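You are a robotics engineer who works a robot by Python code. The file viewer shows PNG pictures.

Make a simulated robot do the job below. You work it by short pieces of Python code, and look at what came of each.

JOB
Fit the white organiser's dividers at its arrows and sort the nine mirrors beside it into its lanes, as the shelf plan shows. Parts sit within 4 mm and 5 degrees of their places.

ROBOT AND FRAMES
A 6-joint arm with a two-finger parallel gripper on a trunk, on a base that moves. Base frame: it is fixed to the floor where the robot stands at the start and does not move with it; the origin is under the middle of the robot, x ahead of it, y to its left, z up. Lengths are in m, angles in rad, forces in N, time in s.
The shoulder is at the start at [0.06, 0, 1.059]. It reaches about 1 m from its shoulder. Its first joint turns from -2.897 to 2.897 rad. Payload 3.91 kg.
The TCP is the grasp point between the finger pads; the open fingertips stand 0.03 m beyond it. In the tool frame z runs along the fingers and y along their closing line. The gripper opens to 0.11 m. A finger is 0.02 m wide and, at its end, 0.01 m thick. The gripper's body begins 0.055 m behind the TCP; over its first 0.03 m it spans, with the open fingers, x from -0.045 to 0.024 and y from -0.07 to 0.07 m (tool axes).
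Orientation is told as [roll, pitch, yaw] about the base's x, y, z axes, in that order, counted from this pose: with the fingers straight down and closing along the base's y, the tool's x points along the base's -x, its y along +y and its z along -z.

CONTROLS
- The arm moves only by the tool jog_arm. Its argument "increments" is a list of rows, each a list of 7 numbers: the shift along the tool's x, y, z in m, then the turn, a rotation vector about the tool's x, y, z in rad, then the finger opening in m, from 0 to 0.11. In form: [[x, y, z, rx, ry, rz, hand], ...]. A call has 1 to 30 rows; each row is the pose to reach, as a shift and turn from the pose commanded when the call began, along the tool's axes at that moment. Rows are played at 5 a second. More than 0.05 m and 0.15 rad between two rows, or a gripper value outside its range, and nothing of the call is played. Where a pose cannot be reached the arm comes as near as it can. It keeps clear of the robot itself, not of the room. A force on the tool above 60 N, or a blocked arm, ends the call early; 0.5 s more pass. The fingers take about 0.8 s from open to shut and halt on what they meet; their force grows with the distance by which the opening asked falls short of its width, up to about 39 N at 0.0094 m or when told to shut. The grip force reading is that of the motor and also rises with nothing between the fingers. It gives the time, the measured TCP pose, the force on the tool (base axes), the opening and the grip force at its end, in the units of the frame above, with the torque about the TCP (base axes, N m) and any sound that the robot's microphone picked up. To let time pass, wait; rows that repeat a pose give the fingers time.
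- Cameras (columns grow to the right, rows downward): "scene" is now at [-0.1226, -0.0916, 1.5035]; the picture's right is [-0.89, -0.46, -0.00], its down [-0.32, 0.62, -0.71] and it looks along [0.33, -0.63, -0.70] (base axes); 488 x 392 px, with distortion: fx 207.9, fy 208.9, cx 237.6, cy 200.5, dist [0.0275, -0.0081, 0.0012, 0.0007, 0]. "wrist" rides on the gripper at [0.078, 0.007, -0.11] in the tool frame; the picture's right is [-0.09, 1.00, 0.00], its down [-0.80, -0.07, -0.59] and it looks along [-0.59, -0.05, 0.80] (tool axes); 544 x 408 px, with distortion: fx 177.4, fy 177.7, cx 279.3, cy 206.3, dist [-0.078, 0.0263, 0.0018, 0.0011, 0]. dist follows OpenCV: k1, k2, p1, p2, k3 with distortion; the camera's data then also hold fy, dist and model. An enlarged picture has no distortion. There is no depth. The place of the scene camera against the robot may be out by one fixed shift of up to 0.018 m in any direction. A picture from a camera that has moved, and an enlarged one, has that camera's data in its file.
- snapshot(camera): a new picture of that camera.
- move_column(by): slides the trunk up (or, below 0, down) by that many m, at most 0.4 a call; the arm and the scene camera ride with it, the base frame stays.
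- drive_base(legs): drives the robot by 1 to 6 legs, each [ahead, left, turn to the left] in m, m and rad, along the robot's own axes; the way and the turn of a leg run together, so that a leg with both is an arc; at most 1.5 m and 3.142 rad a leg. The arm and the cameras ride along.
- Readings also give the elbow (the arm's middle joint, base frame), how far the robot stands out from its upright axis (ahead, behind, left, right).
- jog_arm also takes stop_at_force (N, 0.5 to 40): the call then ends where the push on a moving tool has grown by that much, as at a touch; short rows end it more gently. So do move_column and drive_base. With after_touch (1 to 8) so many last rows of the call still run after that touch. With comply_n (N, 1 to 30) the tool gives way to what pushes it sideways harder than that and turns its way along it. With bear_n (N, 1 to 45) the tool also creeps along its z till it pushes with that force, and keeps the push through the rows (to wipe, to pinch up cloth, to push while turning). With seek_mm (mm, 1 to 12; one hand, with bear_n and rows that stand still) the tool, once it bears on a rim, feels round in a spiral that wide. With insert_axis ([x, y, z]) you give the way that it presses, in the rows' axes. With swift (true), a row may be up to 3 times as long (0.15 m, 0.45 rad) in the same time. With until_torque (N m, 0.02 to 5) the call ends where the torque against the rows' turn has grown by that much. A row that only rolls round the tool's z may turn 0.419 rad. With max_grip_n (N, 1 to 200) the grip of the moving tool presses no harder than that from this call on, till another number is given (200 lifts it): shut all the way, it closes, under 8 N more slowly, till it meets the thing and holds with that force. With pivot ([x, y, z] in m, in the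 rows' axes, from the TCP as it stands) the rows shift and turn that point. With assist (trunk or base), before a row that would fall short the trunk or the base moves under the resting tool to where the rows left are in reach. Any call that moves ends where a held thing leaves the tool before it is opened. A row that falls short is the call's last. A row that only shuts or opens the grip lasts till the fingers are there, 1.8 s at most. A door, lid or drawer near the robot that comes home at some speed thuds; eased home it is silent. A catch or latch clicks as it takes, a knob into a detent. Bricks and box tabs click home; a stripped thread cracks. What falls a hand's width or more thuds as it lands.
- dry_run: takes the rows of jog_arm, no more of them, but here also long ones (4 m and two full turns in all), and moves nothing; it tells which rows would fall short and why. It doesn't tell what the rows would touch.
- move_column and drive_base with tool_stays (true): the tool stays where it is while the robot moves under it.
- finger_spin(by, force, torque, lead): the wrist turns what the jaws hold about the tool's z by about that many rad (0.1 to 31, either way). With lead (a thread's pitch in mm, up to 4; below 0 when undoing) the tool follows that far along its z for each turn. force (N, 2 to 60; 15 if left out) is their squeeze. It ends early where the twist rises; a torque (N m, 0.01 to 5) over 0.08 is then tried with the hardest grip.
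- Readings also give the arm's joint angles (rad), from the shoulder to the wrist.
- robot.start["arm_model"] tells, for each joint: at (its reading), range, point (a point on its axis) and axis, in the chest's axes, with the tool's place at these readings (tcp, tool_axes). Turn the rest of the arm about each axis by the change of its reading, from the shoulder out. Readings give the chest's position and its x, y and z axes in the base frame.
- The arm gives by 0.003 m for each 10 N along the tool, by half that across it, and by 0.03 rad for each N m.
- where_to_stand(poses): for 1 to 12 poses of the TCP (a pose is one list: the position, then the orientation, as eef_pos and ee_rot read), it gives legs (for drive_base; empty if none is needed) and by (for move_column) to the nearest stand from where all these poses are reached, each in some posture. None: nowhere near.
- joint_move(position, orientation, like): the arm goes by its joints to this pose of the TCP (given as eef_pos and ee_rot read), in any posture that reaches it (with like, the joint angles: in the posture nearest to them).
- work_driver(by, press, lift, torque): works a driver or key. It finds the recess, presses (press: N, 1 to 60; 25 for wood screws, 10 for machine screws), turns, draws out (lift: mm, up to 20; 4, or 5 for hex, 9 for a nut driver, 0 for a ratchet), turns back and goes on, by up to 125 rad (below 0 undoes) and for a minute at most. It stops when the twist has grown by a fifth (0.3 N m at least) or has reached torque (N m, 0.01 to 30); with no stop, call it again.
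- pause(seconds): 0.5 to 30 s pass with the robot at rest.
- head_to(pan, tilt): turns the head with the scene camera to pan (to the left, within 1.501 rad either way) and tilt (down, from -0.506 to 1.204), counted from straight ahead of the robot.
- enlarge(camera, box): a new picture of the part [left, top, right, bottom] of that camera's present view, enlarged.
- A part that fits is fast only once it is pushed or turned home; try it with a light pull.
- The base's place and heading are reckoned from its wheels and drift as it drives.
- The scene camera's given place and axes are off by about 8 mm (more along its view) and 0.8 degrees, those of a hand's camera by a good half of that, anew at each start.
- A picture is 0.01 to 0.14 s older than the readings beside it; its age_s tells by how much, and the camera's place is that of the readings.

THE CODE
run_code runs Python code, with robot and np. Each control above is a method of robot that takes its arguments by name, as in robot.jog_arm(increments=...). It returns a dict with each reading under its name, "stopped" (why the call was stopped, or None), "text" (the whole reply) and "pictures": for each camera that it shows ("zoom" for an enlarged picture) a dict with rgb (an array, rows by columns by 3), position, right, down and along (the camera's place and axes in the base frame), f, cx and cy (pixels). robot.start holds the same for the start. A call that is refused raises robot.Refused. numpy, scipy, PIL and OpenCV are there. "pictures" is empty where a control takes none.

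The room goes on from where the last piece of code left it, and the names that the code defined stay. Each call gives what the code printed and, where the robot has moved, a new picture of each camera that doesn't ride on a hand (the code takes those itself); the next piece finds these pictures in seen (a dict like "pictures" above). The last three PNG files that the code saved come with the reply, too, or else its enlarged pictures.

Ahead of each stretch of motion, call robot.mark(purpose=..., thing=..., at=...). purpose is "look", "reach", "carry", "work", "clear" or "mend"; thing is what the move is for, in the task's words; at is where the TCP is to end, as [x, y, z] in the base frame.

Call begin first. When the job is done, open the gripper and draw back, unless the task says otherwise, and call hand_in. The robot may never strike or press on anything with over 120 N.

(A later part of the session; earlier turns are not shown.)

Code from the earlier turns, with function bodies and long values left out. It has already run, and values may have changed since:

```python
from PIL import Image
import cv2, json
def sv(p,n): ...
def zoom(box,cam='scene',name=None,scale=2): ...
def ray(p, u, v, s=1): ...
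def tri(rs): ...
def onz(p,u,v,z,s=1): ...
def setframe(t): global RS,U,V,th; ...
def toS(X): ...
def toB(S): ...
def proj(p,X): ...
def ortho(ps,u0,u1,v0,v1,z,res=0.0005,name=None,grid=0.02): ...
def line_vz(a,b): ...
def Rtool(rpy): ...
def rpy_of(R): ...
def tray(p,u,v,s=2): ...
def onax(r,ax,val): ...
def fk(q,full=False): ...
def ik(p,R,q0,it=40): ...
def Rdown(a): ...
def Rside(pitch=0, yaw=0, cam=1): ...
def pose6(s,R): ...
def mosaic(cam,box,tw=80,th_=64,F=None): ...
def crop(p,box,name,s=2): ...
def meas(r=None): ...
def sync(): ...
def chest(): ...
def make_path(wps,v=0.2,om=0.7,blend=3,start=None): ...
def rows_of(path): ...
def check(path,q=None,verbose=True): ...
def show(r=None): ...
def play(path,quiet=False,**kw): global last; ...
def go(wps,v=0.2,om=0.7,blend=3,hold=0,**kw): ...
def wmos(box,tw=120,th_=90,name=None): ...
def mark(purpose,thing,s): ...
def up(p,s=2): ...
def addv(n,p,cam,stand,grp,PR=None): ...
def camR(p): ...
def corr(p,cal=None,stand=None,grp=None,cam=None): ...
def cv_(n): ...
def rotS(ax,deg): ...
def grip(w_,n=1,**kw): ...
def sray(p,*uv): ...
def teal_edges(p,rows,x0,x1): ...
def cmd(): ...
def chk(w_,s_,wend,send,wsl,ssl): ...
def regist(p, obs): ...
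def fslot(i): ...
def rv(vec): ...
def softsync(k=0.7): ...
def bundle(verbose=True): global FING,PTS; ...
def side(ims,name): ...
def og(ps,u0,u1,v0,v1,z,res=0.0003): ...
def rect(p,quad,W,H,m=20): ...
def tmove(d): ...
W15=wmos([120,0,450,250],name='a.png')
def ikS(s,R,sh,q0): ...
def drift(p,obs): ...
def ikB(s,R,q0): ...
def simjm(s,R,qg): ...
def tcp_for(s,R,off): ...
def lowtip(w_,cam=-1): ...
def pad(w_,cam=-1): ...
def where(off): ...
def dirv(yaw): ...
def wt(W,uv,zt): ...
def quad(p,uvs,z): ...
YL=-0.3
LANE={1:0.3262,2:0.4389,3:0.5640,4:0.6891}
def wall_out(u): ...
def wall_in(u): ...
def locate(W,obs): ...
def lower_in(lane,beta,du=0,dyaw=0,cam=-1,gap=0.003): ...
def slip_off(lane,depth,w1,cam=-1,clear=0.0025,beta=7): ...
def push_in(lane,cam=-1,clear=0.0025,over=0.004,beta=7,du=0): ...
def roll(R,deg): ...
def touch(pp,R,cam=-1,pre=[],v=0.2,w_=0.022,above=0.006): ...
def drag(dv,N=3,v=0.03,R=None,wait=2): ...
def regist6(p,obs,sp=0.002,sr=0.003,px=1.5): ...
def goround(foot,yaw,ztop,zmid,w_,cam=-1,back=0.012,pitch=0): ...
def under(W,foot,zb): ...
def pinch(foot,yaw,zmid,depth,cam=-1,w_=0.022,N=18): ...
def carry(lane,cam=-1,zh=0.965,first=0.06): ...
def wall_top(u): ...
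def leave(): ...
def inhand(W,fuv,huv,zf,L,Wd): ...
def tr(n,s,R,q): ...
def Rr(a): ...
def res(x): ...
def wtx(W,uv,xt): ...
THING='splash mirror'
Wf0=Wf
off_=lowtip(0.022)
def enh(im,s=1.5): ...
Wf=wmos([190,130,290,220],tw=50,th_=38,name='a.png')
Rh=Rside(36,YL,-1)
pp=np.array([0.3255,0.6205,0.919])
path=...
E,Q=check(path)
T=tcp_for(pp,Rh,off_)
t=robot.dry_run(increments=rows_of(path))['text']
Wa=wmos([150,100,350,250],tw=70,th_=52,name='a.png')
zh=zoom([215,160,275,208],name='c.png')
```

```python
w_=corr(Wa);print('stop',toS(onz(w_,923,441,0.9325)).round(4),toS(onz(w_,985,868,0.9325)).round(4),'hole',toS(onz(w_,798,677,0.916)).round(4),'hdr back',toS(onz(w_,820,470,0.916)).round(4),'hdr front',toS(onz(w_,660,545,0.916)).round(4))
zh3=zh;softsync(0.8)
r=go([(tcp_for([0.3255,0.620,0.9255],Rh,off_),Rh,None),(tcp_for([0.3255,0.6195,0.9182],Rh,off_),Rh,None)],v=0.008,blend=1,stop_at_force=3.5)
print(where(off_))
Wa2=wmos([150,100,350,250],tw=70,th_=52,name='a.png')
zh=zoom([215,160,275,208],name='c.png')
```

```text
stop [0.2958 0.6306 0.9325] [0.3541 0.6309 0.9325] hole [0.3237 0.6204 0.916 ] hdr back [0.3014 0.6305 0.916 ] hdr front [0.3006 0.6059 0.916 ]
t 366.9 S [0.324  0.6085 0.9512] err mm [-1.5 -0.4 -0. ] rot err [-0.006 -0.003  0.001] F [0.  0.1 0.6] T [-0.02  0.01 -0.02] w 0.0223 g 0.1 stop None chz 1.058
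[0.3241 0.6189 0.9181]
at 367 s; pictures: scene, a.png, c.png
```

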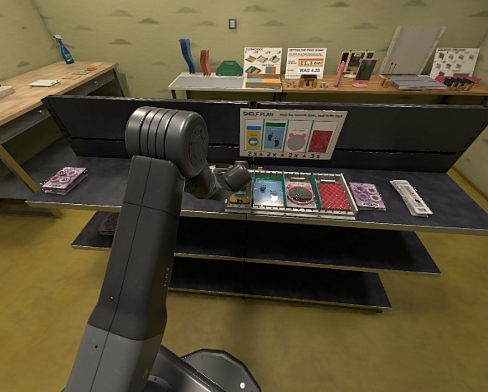

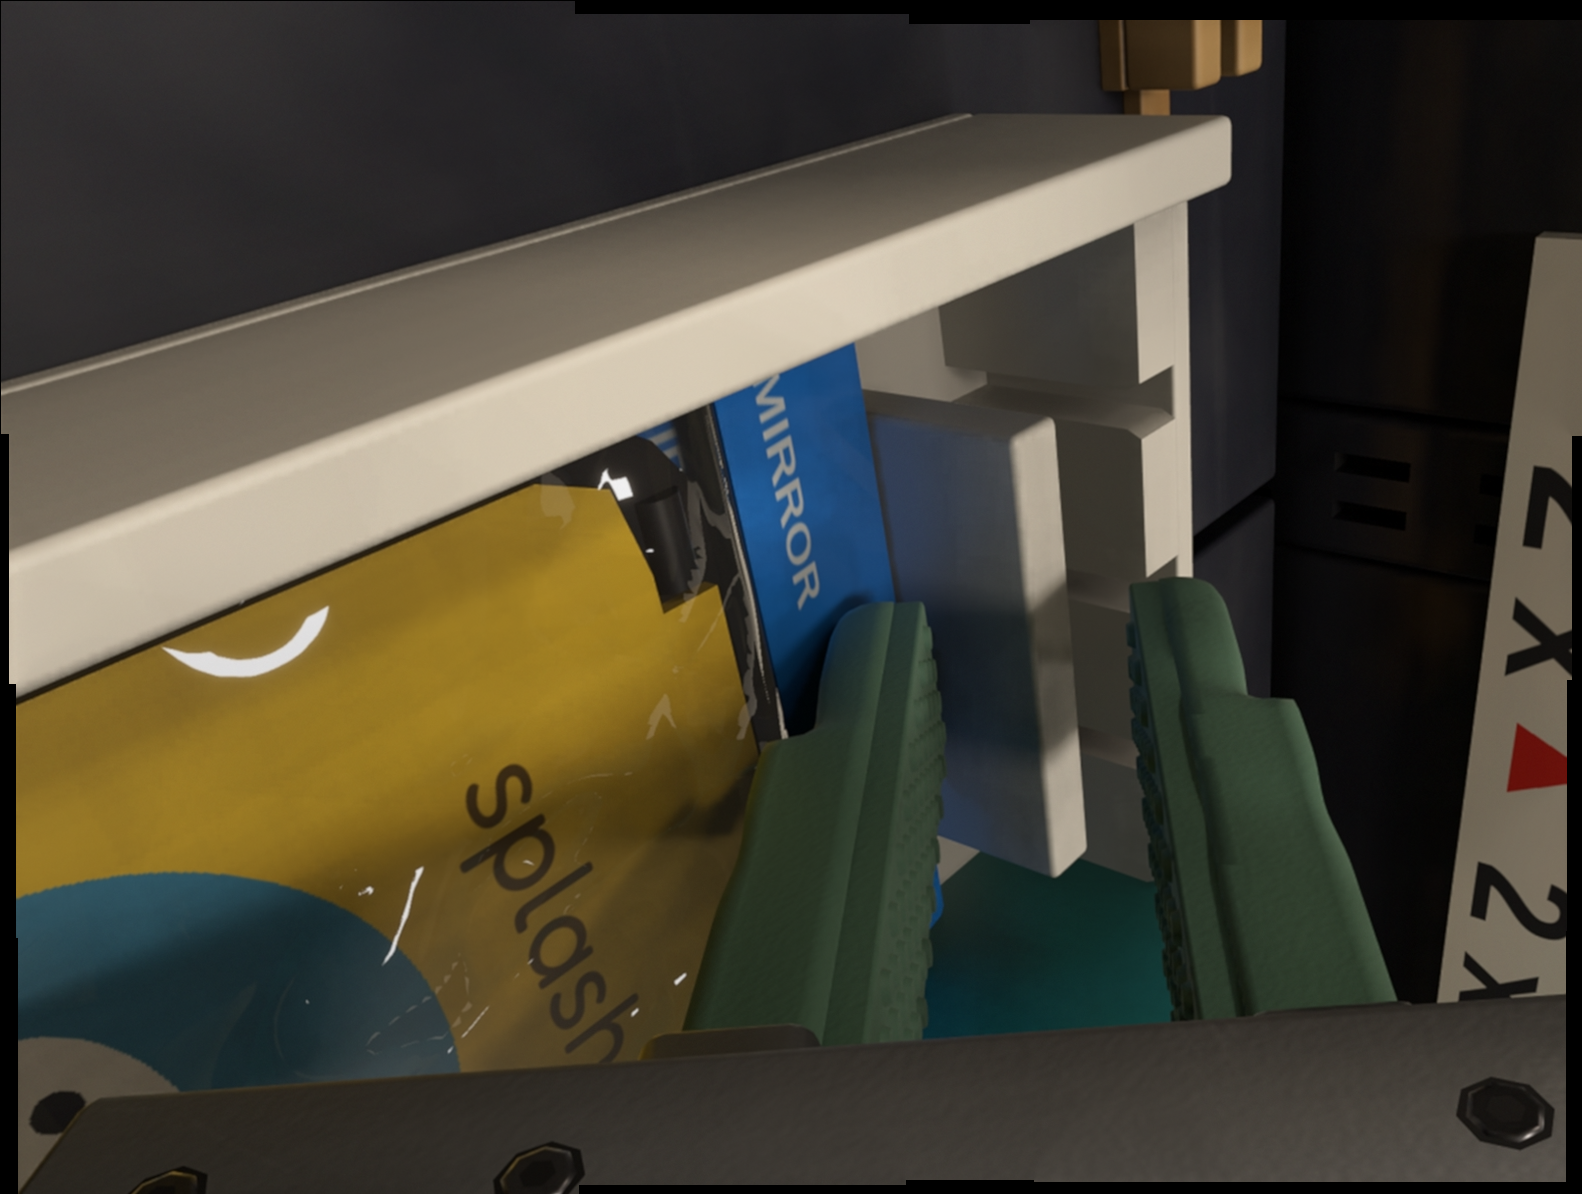

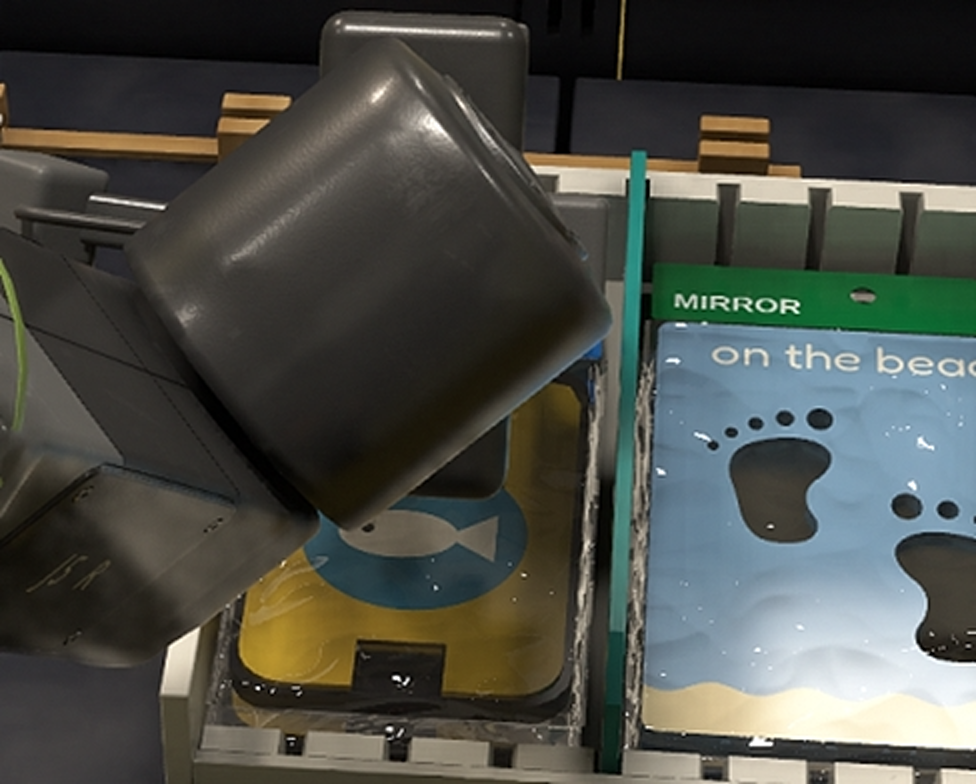

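```python
c0=cmd()
r=go([(c0+[0,-0.0005,-0.0022],Rh,None,0.005),(c0+[0.0005,-0.0065,-0.0022],Rh,None,0.008)],blend=1,stop_at_force=5)
print(where(off_))
Wa3=wmos([150,100,350,250],tw=70,th_=52,name='a.png')
zh=zoom([215,160,275,208],name='c.png')
```

```text
t 369.2 S [0.3261 0.6022 0.9491] err mm [ 0.2 -0.2  0.1] rot err [-0.004 -0.003  0.001] F [0.6 3.  1.3] T [ 0.16 -0.02 -0.01] w 0.0218 g 0.0 stop None chz 1.0582
[0.3263 0.6127 0.916 ]
at 369 s; pictures: scene, a.png, c.png
```

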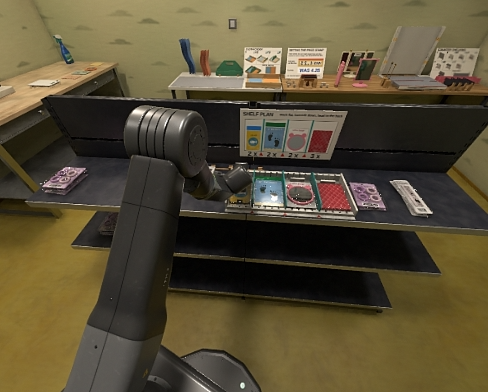

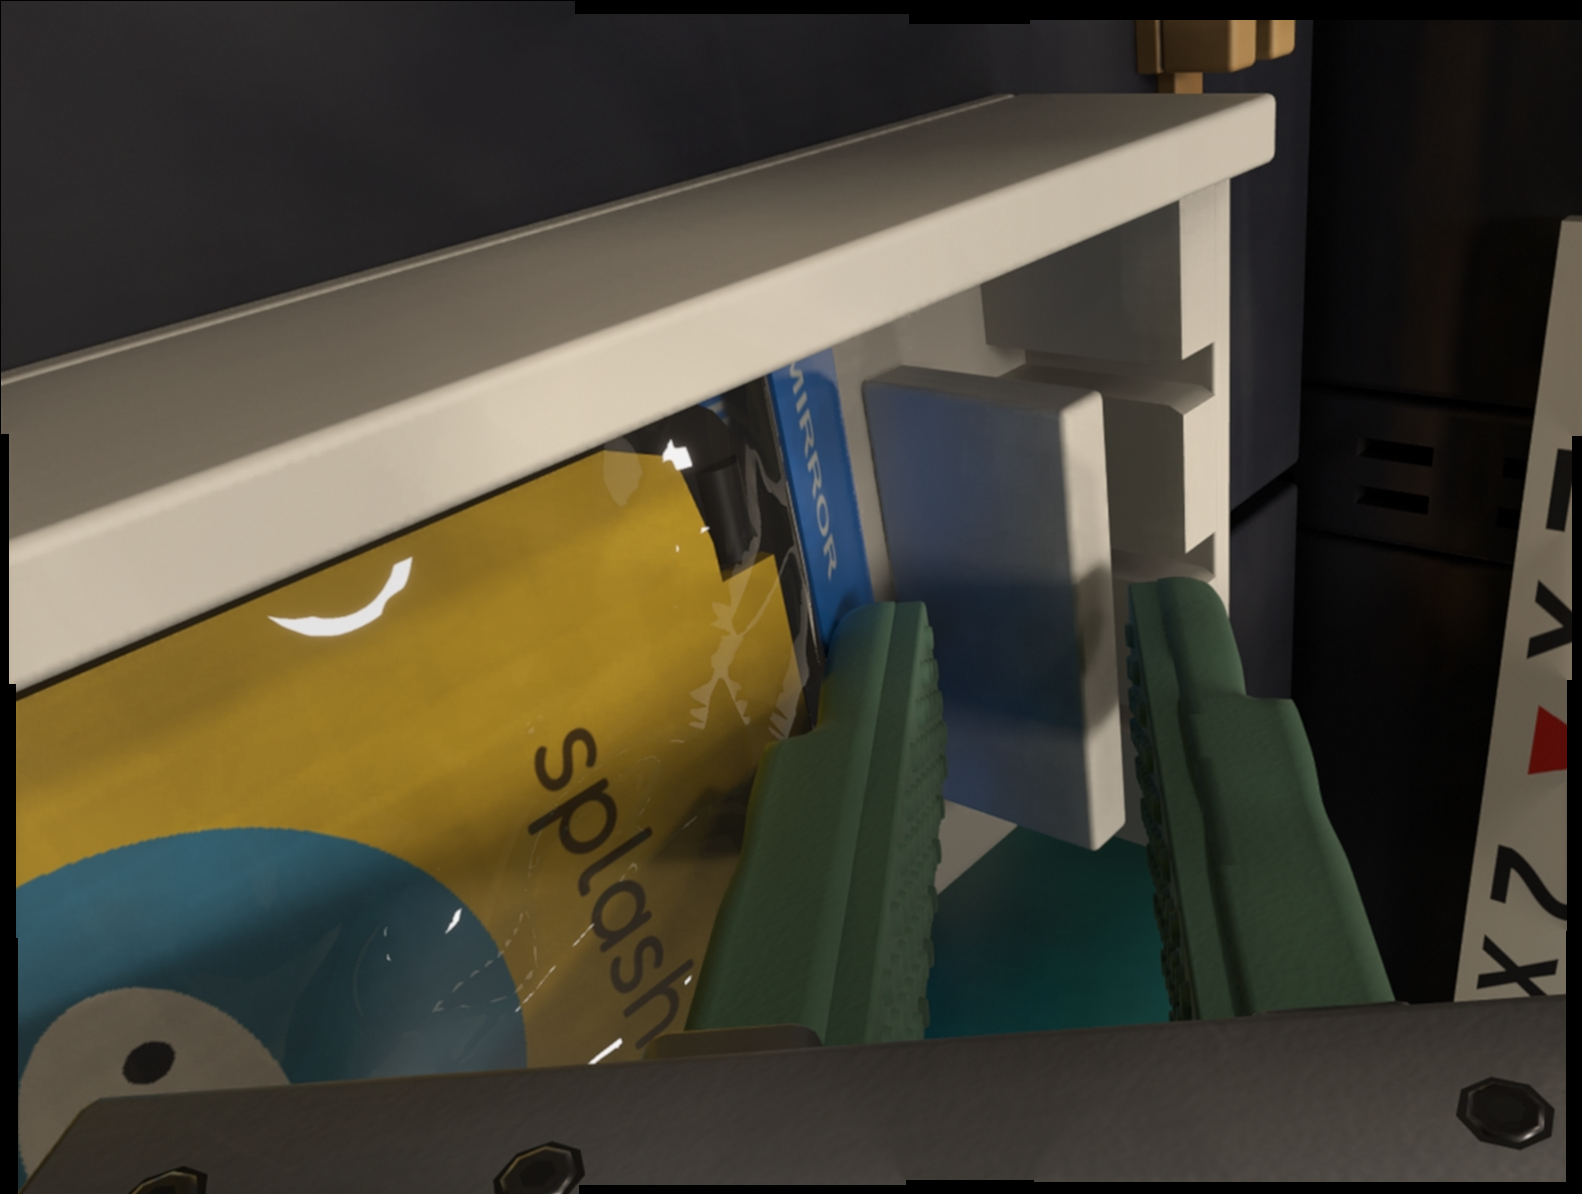

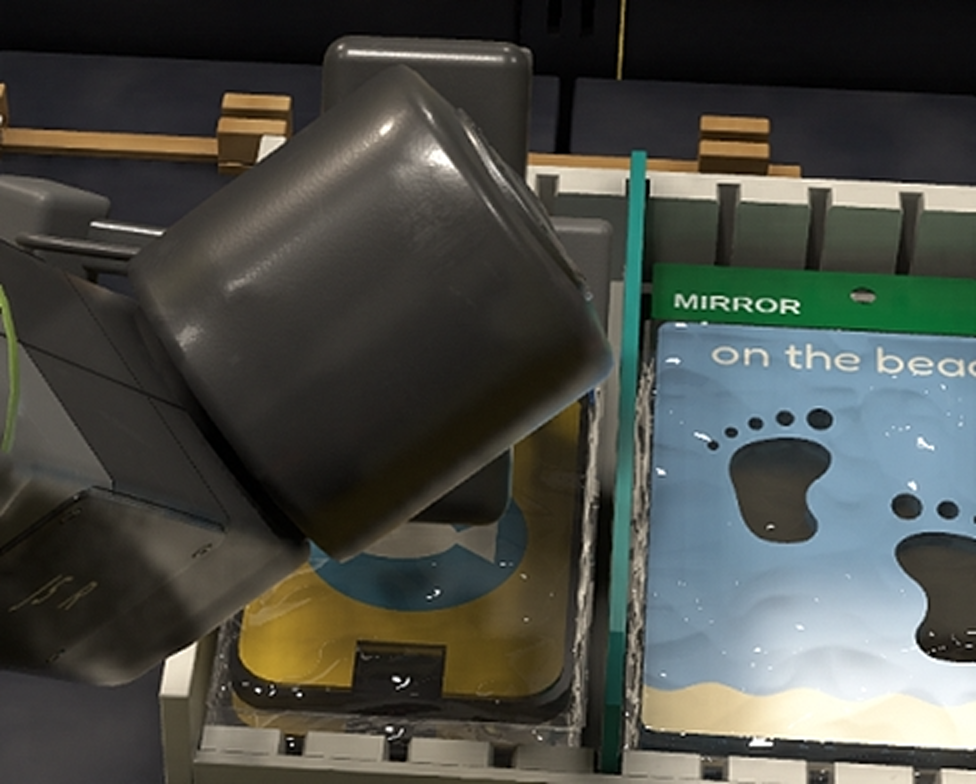

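```python
def big(box,s=2.0):
    z=zoom(box);return cv2.resize(z['rgb'],None,fx=s,fy=s,interpolation=cv2.INTER_CUBIC)
a=big([254,199,280,219]);b=big([224,196,250,216])
Image.fromarray(np.vstack([a[100:600],b[100:600]])).save('a.png')
Image.fromarray(enh(Wf0['rgb'][340:600,150:470],3.2)).save('b.png')
Image.fromarray(enh(W15['rgb'][660:900,440:1000],2.4)).save('c.png')
```

```text
at 369 s; pictures: a.png, b.png, c.png
```

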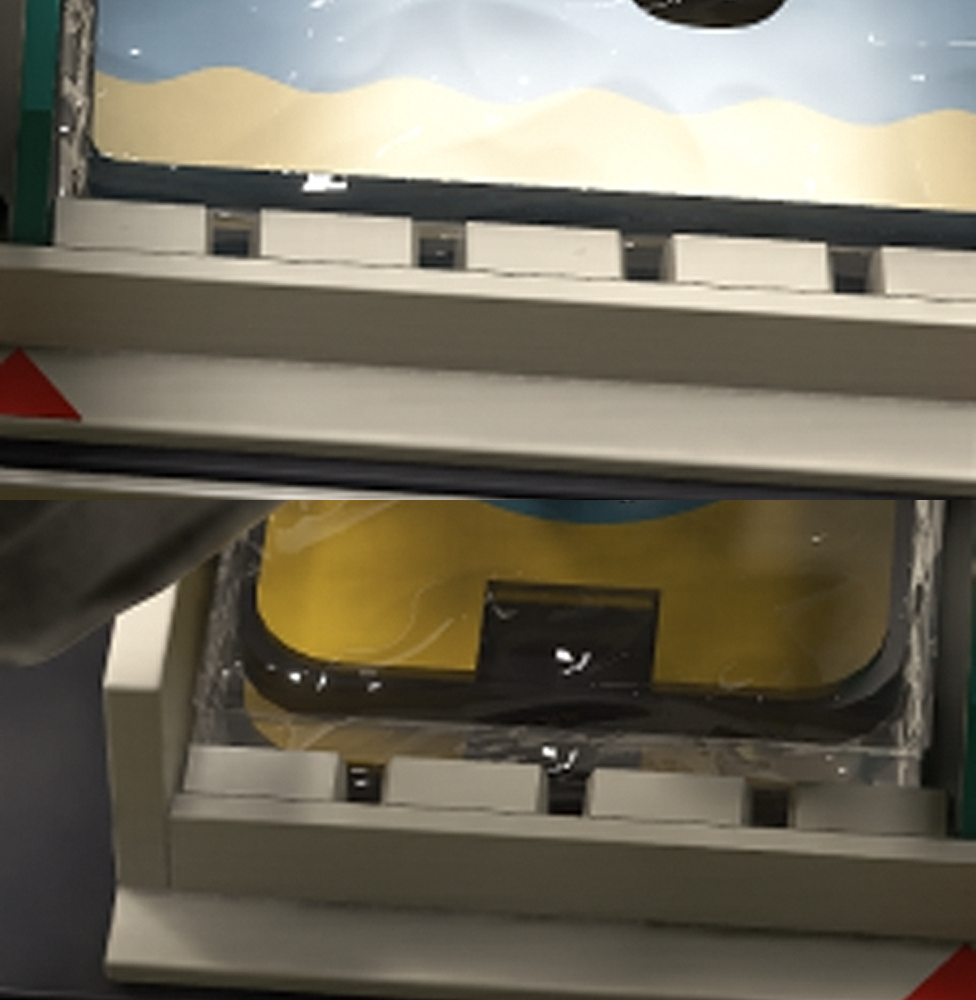

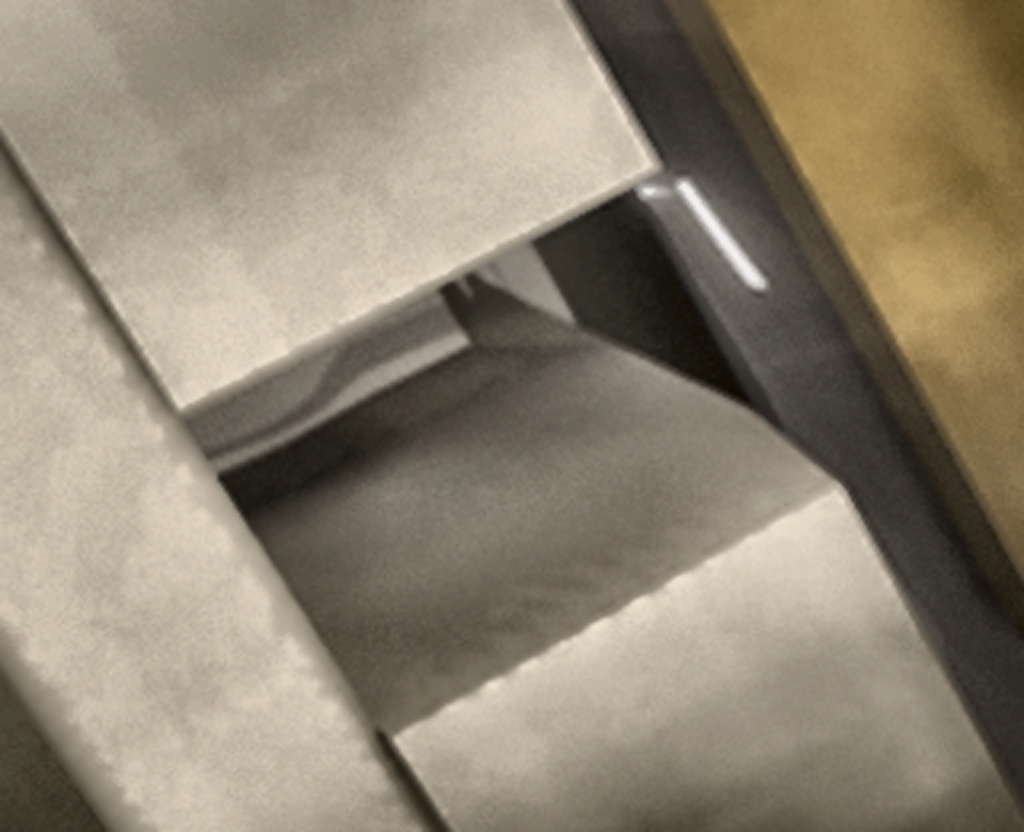

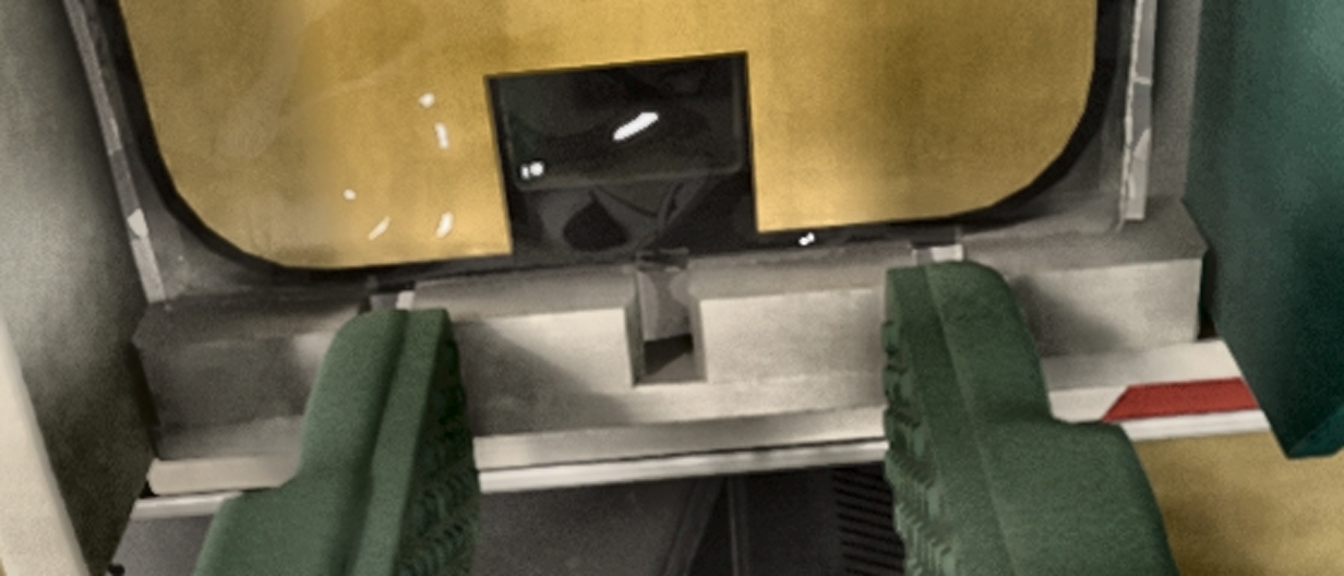

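```python
w_=corr(Wa3);w2_=corr(Wa2);w1_=corr(Wa)
for n,ww,pts in [('before',w1_,[((923,441),0.9325),((629,583),0.9203),((576,610),0.9203)]),('down',w2_,[((1011,441),0.9325),((717,585),0.9203),((664,613),0.9203)]),('now',w_,[((1060,412),0.9325),((773,553),0.9203),((723,581),0.9203)])]:
    P=np.array([toS(onz(ww,*uv,z_)) for uv,z_ in pts]);print(n,P.round(4).tolist(),'tab end - stop',((P[1]-P[0])*1000).round(1))
print('stop foot',toS(onz(w_,864,383,0.9028)).round(4))
for zt in (0.03,0.025,0.02,0.015,0.01): print(zt,where([0,-0.0209,zt]).round(4))
Wz=wmos([235,160,285,205],tw=30,th_=23,name='a.png')
```

```text
before [[0.2958, 0.6306, 0.9325], [0.3006, 0.598, 0.9203], [0.3005, 0.5914, 0.9203]] tab end - stop [  4.8 -32.6 -12.2]
down [[0.2976, 0.6316, 0.9325], [0.3025, 0.5985, 0.9203], [0.3025, 0.5917, 0.9203]] tab end - stop [  4.9 -33.1 -12.2]
now [[0.2971, 0.6343, 0.9325], [0.302, 0.6004, 0.9203], [0.3021, 0.5934, 0.9203]] tab end - stop [  4.9 -34.  -12.2]
stop foot [0.2974 0.6351 0.9028]
0.03 [0.3263 0.6141 0.9145]
0.025 [0.3263 0.61   0.9175]
0.02 [0.3262 0.606  0.9204]
0.015 [0.3262 0.602  0.9234]
0.01 [0.3262 0.5979 0.9263]
at 369 s; pictures: a.png
```

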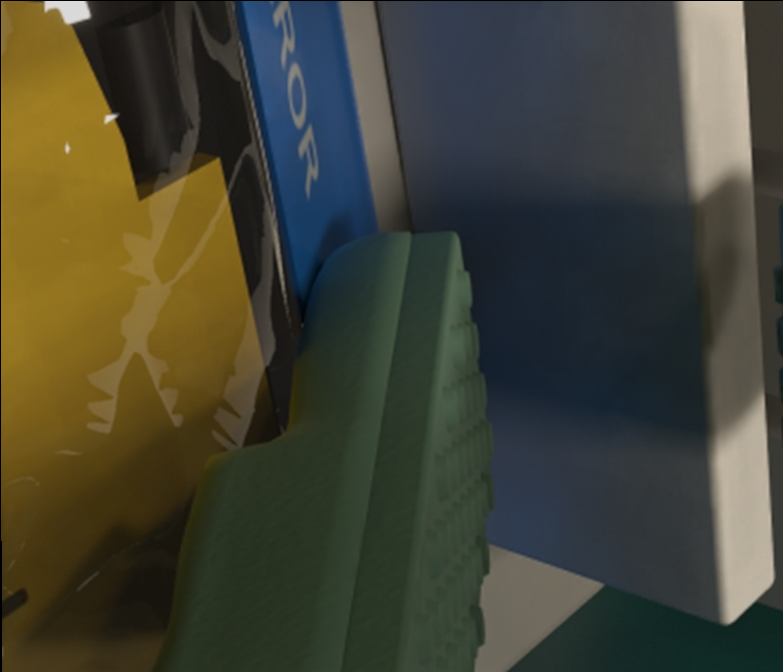

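```python
c0=cmd()
r=go([(c0+[0,0.0003,-0.002],Rh,None,0.003)],blend=1,stop_at_force=9)
print(where(off_))
Wa4=wmos([150,100,350,250],tw=70,th_=52,name='a.png')
zh=zoom([215,168,275,216],name='c.png')
```

```text
t 370.2 S [0.3261 0.6019 0.9487] err mm [ 0.2 -0.8  1.7] rot err [ 0.003 -0.003  0.005] F [-0.   2.   4.7] T [0.11 0.01 0.  ] w 0.0217 g 0.1 stop None chz 1.0582
[0.3262 0.6126 0.9157]
at 370 s; pictures: scene, a.png, c.png
```

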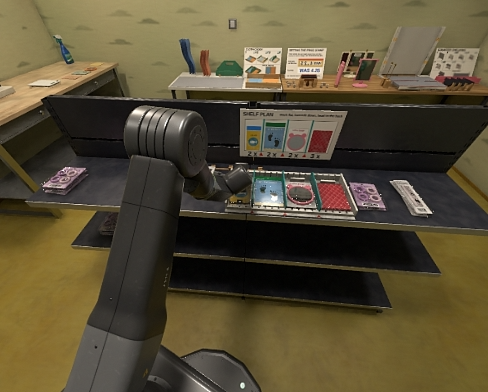

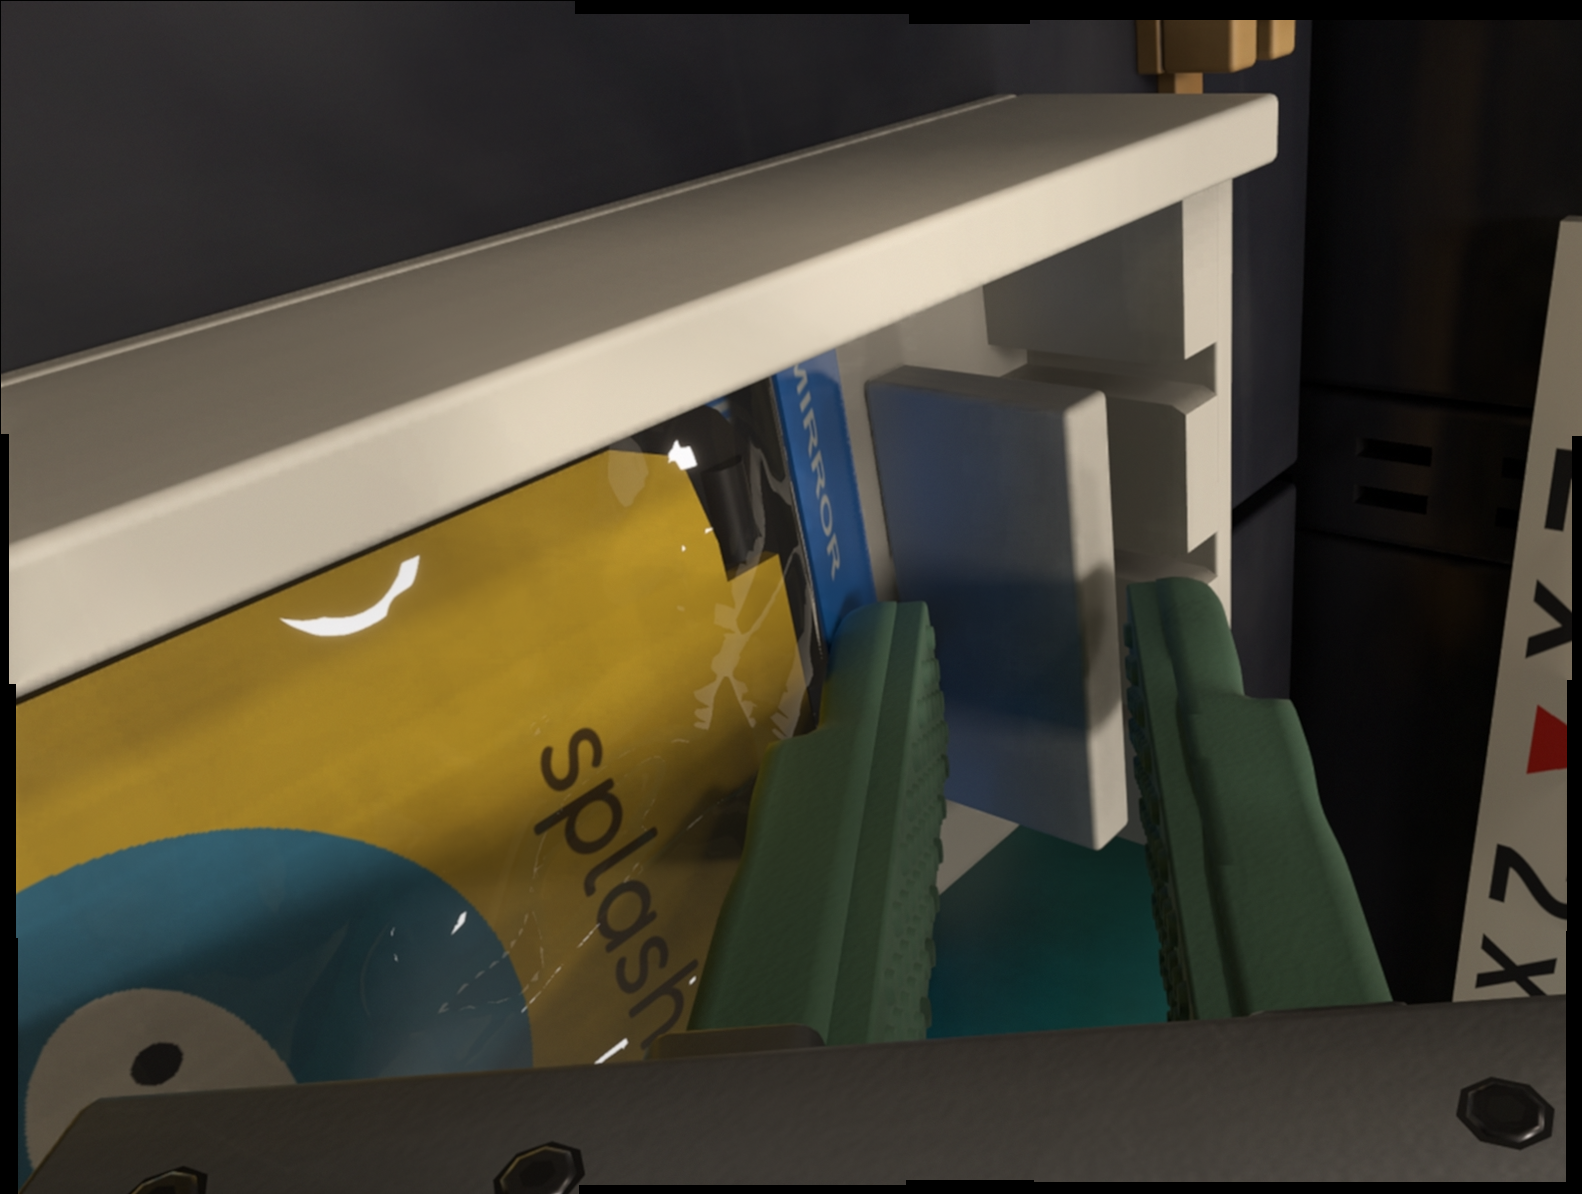

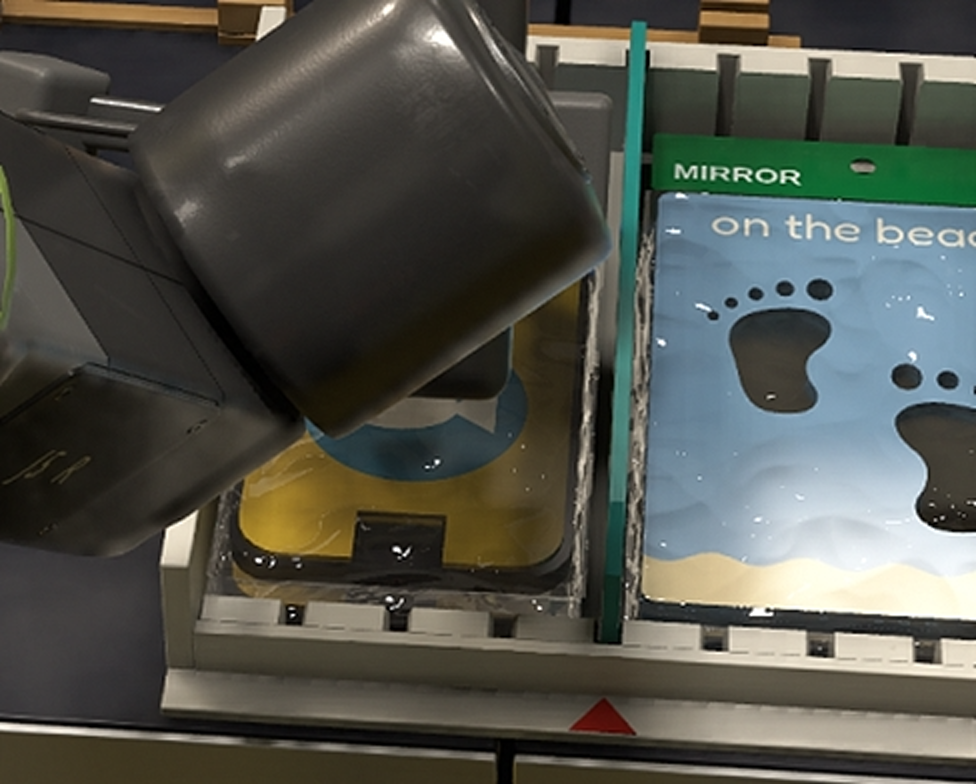

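```python
c0=cmd()
r=go([(c0+[0,0.0003,-0.002],Rh,None,0.004),(c0+[0,-0.0055,-0.0026],Rh,None,0.007)],blend=1,stop_at_force=9)
print(where(off_))
Wa5=wmos([150,100,350,250],tw=70,th_=52,name='a.png')
zh=zoom([215,168,275,216],name='c.png')
```

```text
t 372.6 S [0.3256 0.6009 0.948 ] err mm [0. 0. 0.] rot err [0. 0. 0.] F [0.2 2.4 1.8] T [ 0.11  0.01 -0.02] w 0.022 g 0.1 stop stopped in row 8: the force on the tool changed by as much as was asked; the commanded pose now lies on the row's line, as far along as the tool got chz 1.0581
[0.3257 0.612  0.9151]
at 373 s; pictures: scene, a.png, c.png
```

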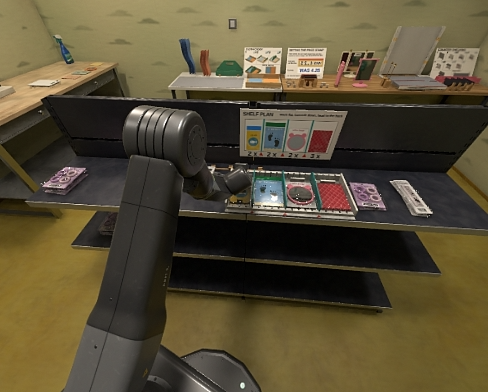

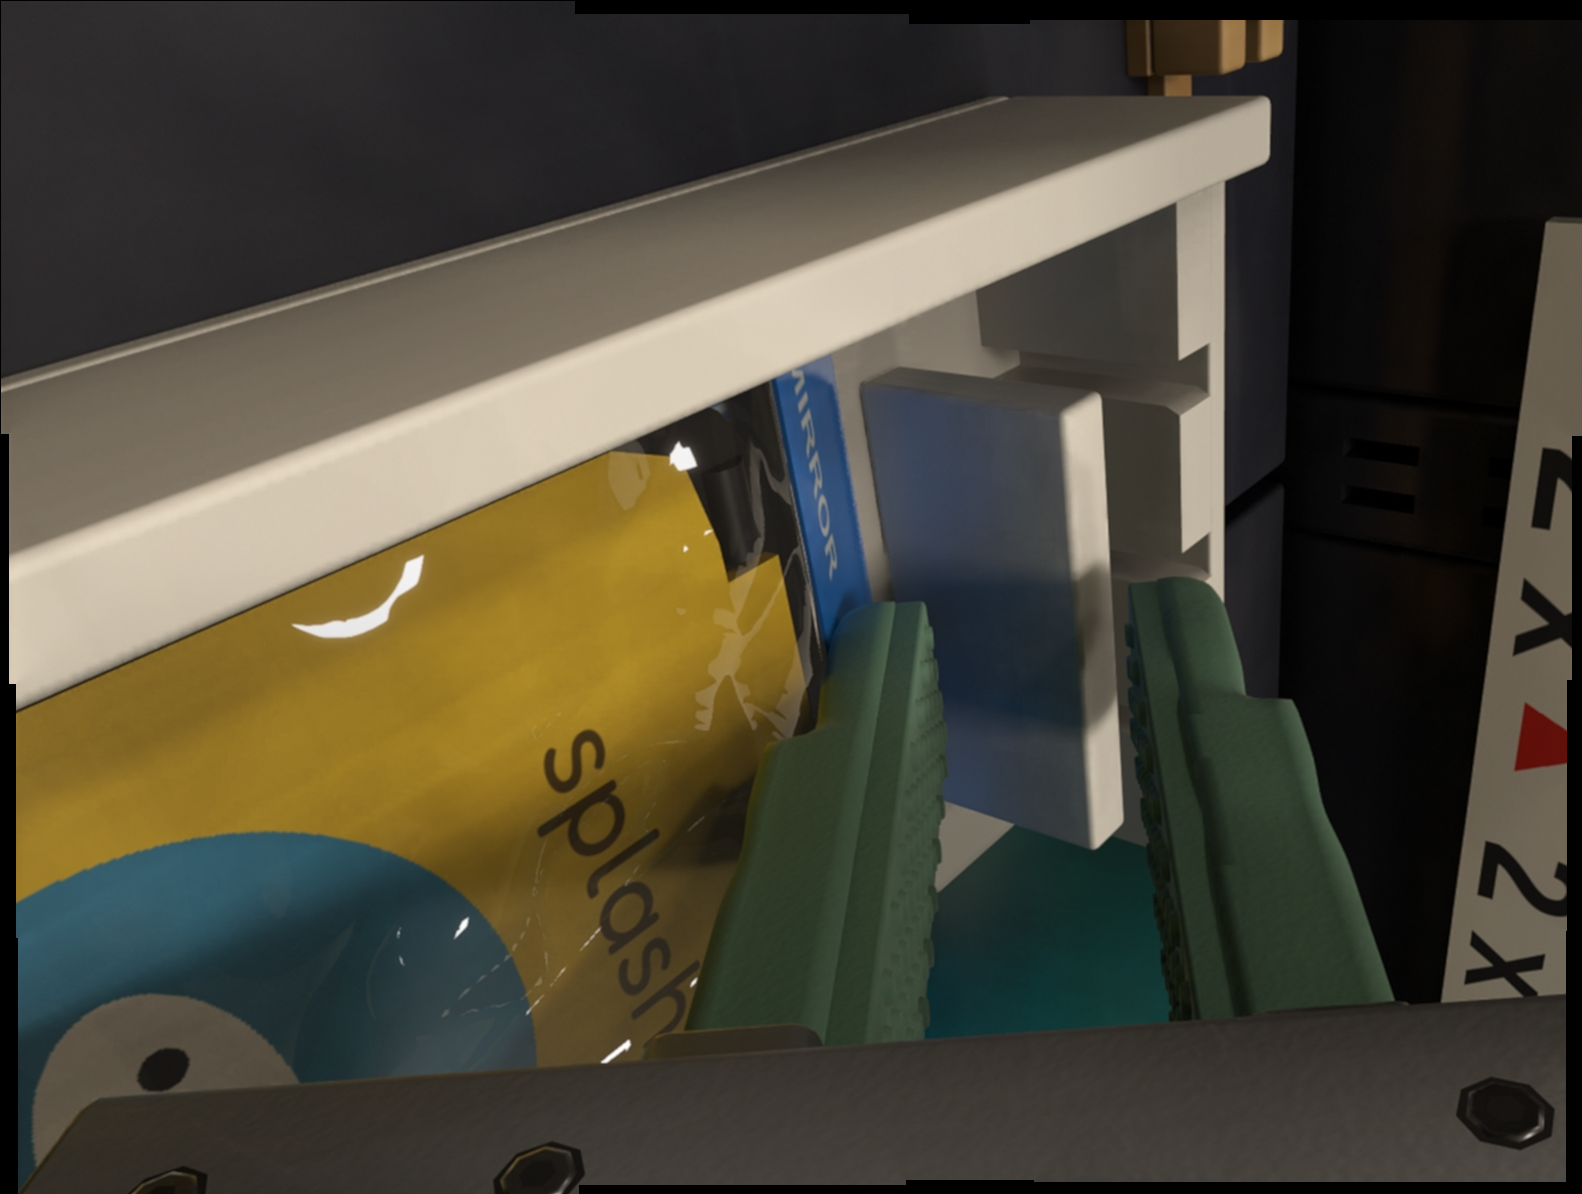

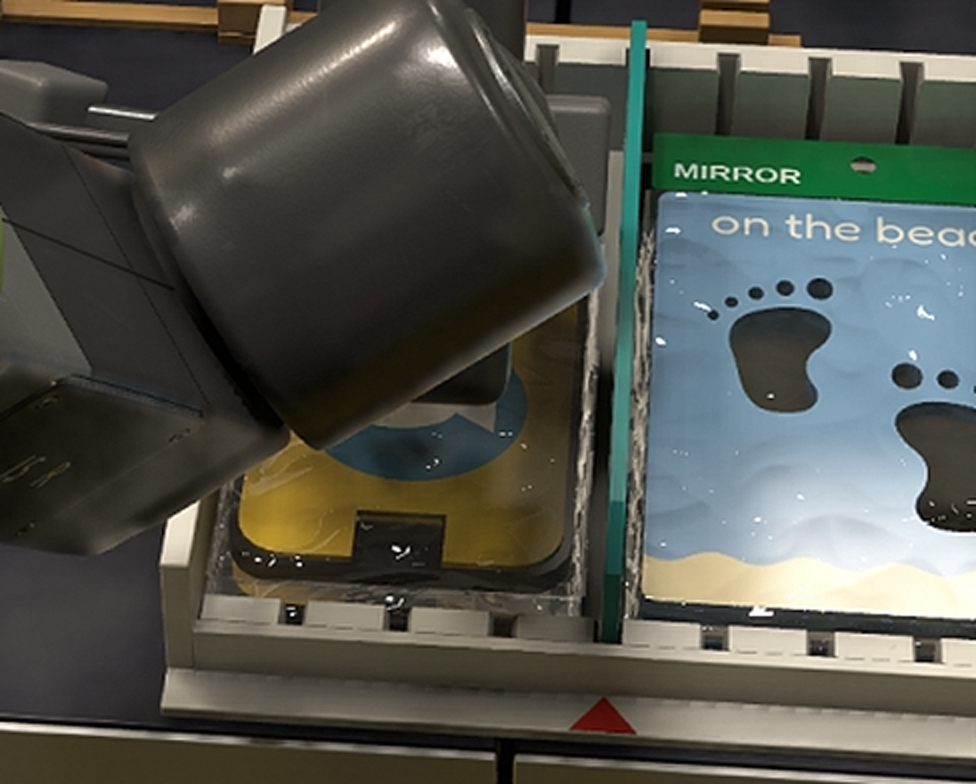

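```python
c0=cmd();Te=np.array([0.17,0.37,1.07])
mark('clear',THING,Te)
path=make_path([(c0+[0,0.0,0.012],Rh,None,0.03),(c0+[0,-0.01,0.07],Rside(32,YL,-1),None,0.12),(Te,Rside(22,0,-1),0.08,0.2)],blend=3)
E,Q=check(path);t=robot.dry_run(increments=rows_of(path))['text'];assert E<0.002 and 'every row' in t
r=play(path)
zf1=zoom([215,155,295,219],name='a.png')
zf2=zoom([275,160,360,228],name='b.png')
zf3=zoom([170,100,390,277],name='c.png')
```

```text
rows 13 ik err 0.0001 max dq [0.06 0.07 0.   0.1  0.23 0.05 0.2 ] 
 qmin [ 0.99  0.42  0.    1.35 -0.82 -0.52  1.33] qmax [ 1.38  1.01  0.    2.02  0.35 -0.22  2.27] qend [ 0.99  0.42  0.    2.02  0.35 -0.52  1.33]
t 375.7 S [0.1721 0.3708 1.0718] err mm [2.1 0.8 1.8] rot err [-0.01   0.004 -0.001] F [-0.7  0.2  0.3] T [-0.03  0.02 -0.01] w 0.0802 g 0.1 stop None chz 1.0581
at 376 s; pictures: scene, a.png, b.png, c.png
```

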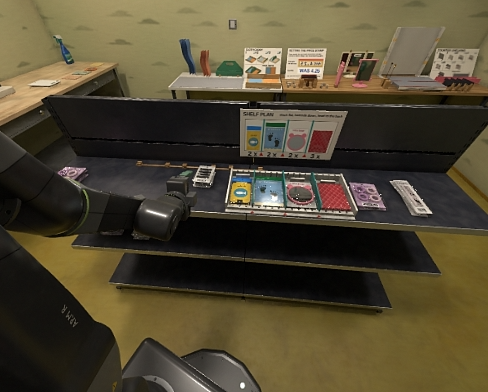

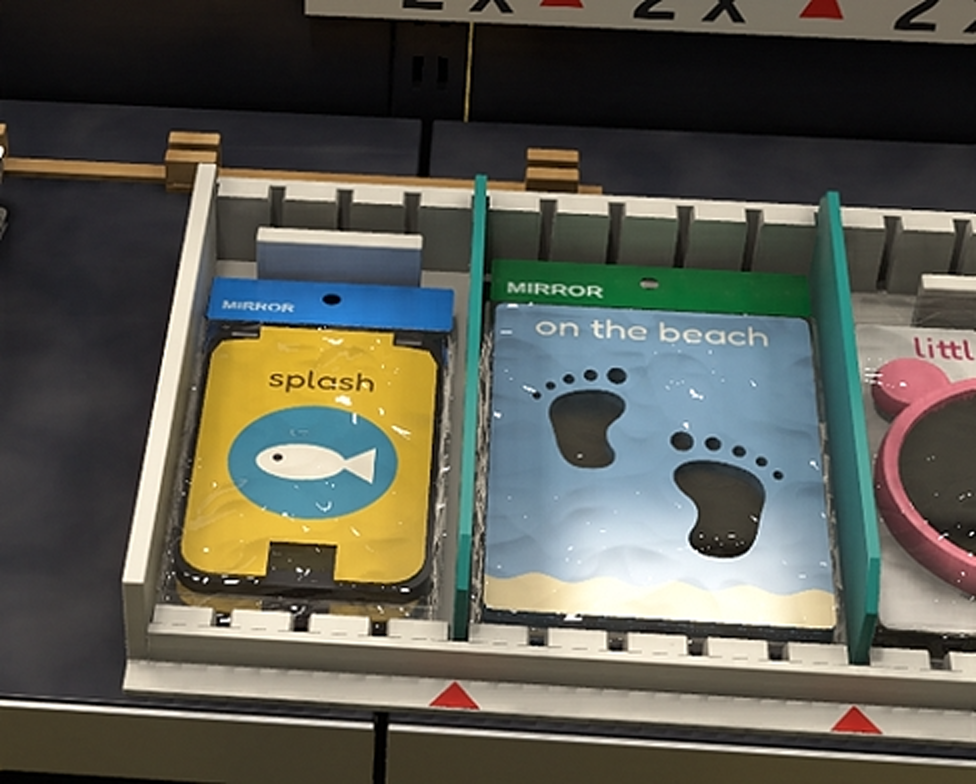

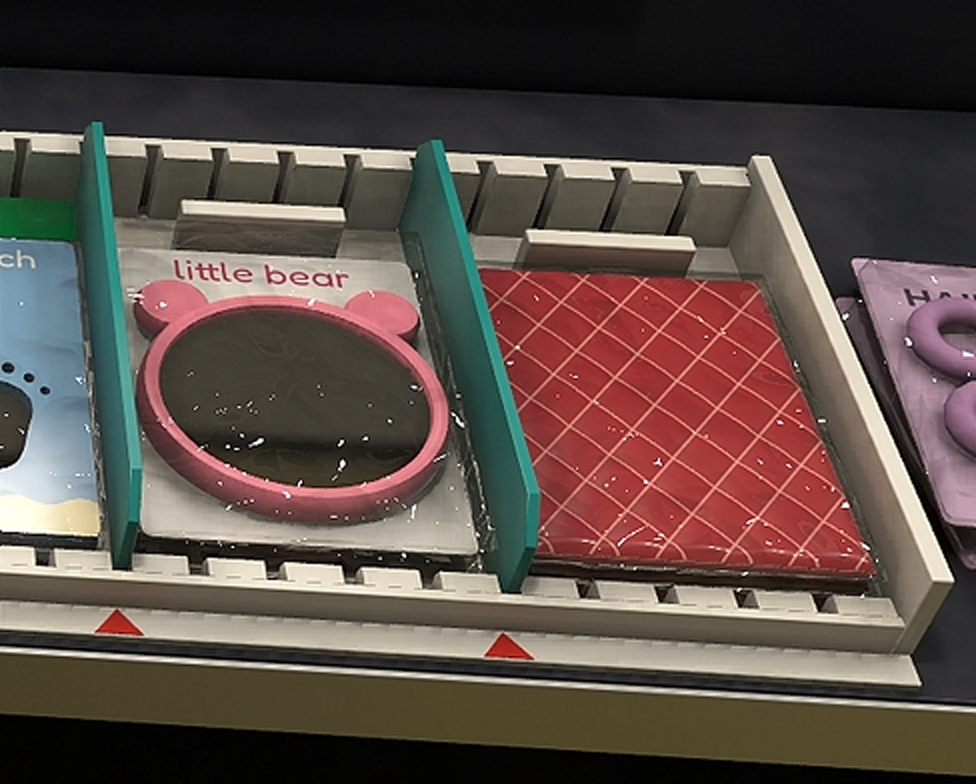

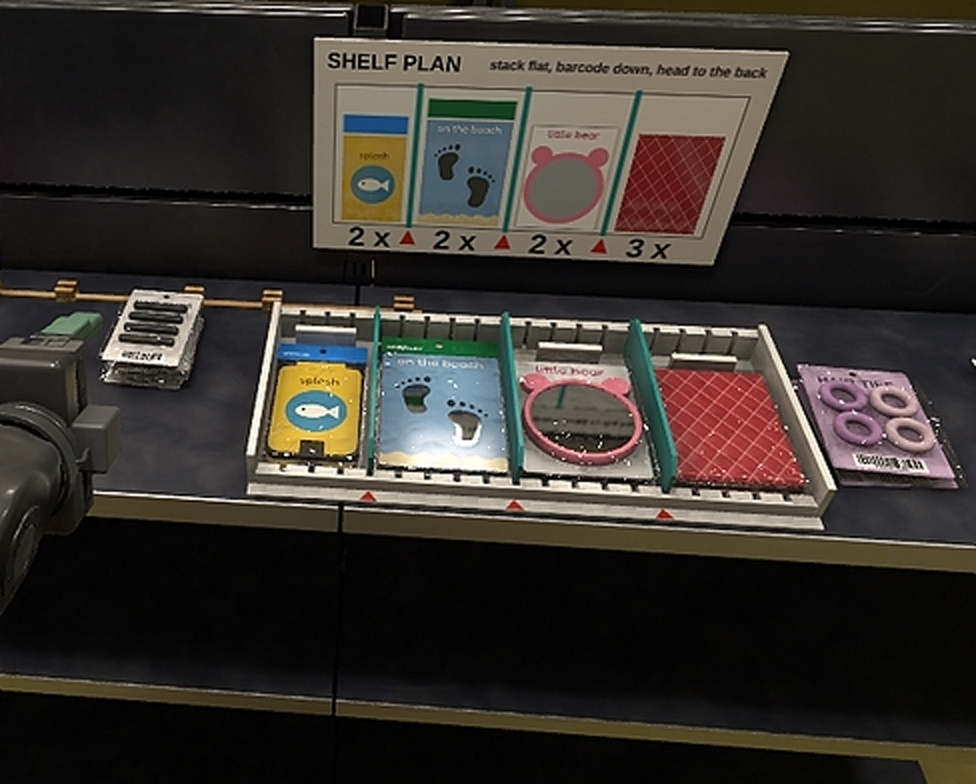

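```python
A=up(corr(zf1,cam='scene'));B=up(corr(zf2,cam='scene'))
P=lambda p,uv,z_:toS(onz(p,*uv,z_)).round(4)
print('splash hdr',P(A,(215,278),0.9158),P(A,(455,289),0.9158),'latch',P(A,(266,578),0.9203),P(A,(334,581),0.9203),'stop',P(A,(258,240),0.9325))
print('beach');quad(A,[(483,609),(837,628),(808,320),(496,304)],0.9205)
print('bear');quad(B,[(140,531),(479,555),(404,261),(116,246)],0.9195)
print('red right edge',P(B,(871,571),0.926),P(B,(756,283),0.926))
print(LANE)
for n in ['lip FL','lip FR','rwall TFO']:
    print(n,proj(A if n=='lip FL' else B,PTS[n]).round(0))
print('dividers front',P(A,(462,625),0.9173),P(A,(860,647),0.918),P(B,(511,578),0.9184),'arrows',P(A,(455,682),0.910),P(A,(853,705),0.9105),P(B,(503,632),0.911))
```

```text
splash hdr [0.2816 0.6311 0.9158] [0.3695 0.6317 0.9158] latch [0.3138 0.4742 0.9203] [0.3356 0.4746 0.9203] stop [0.2974 0.6334 0.9325]
beach
foot [0.439  0.466  0.9205] head [0.4399 0.6184 0.9205] len 0.1524 wid 0.1111 yaw -0.32 0.11
bear
foot [0.5631 0.4694 0.9195] head [0.5648 0.6193 0.9195] len 0.1498 wid 0.1083 yaw -0.66 -0.63
red right edge [0.7403 0.465  0.926 ] [0.7412 0.6086 0.926 ]
{1: 0.3262, 2: 0.4389, 3: 0.564, 4: 0.6891}
lip FL [123. 688.]
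lip FR [920. 682.]
rwall TFO [954. 581.]
dividers front [0.3772 0.4612 0.9173] [0.5017 0.461  0.918 ] [0.6272 0.4598 0.9184] arrows [0.3759 0.4433 0.91  ] [0.4993 0.4431 0.9105] [0.6234 0.4425 0.911 ]
at 376 s; pictures: none, as the robot has not moved
```

Request:
hand_in()

```text
Handed in.
```

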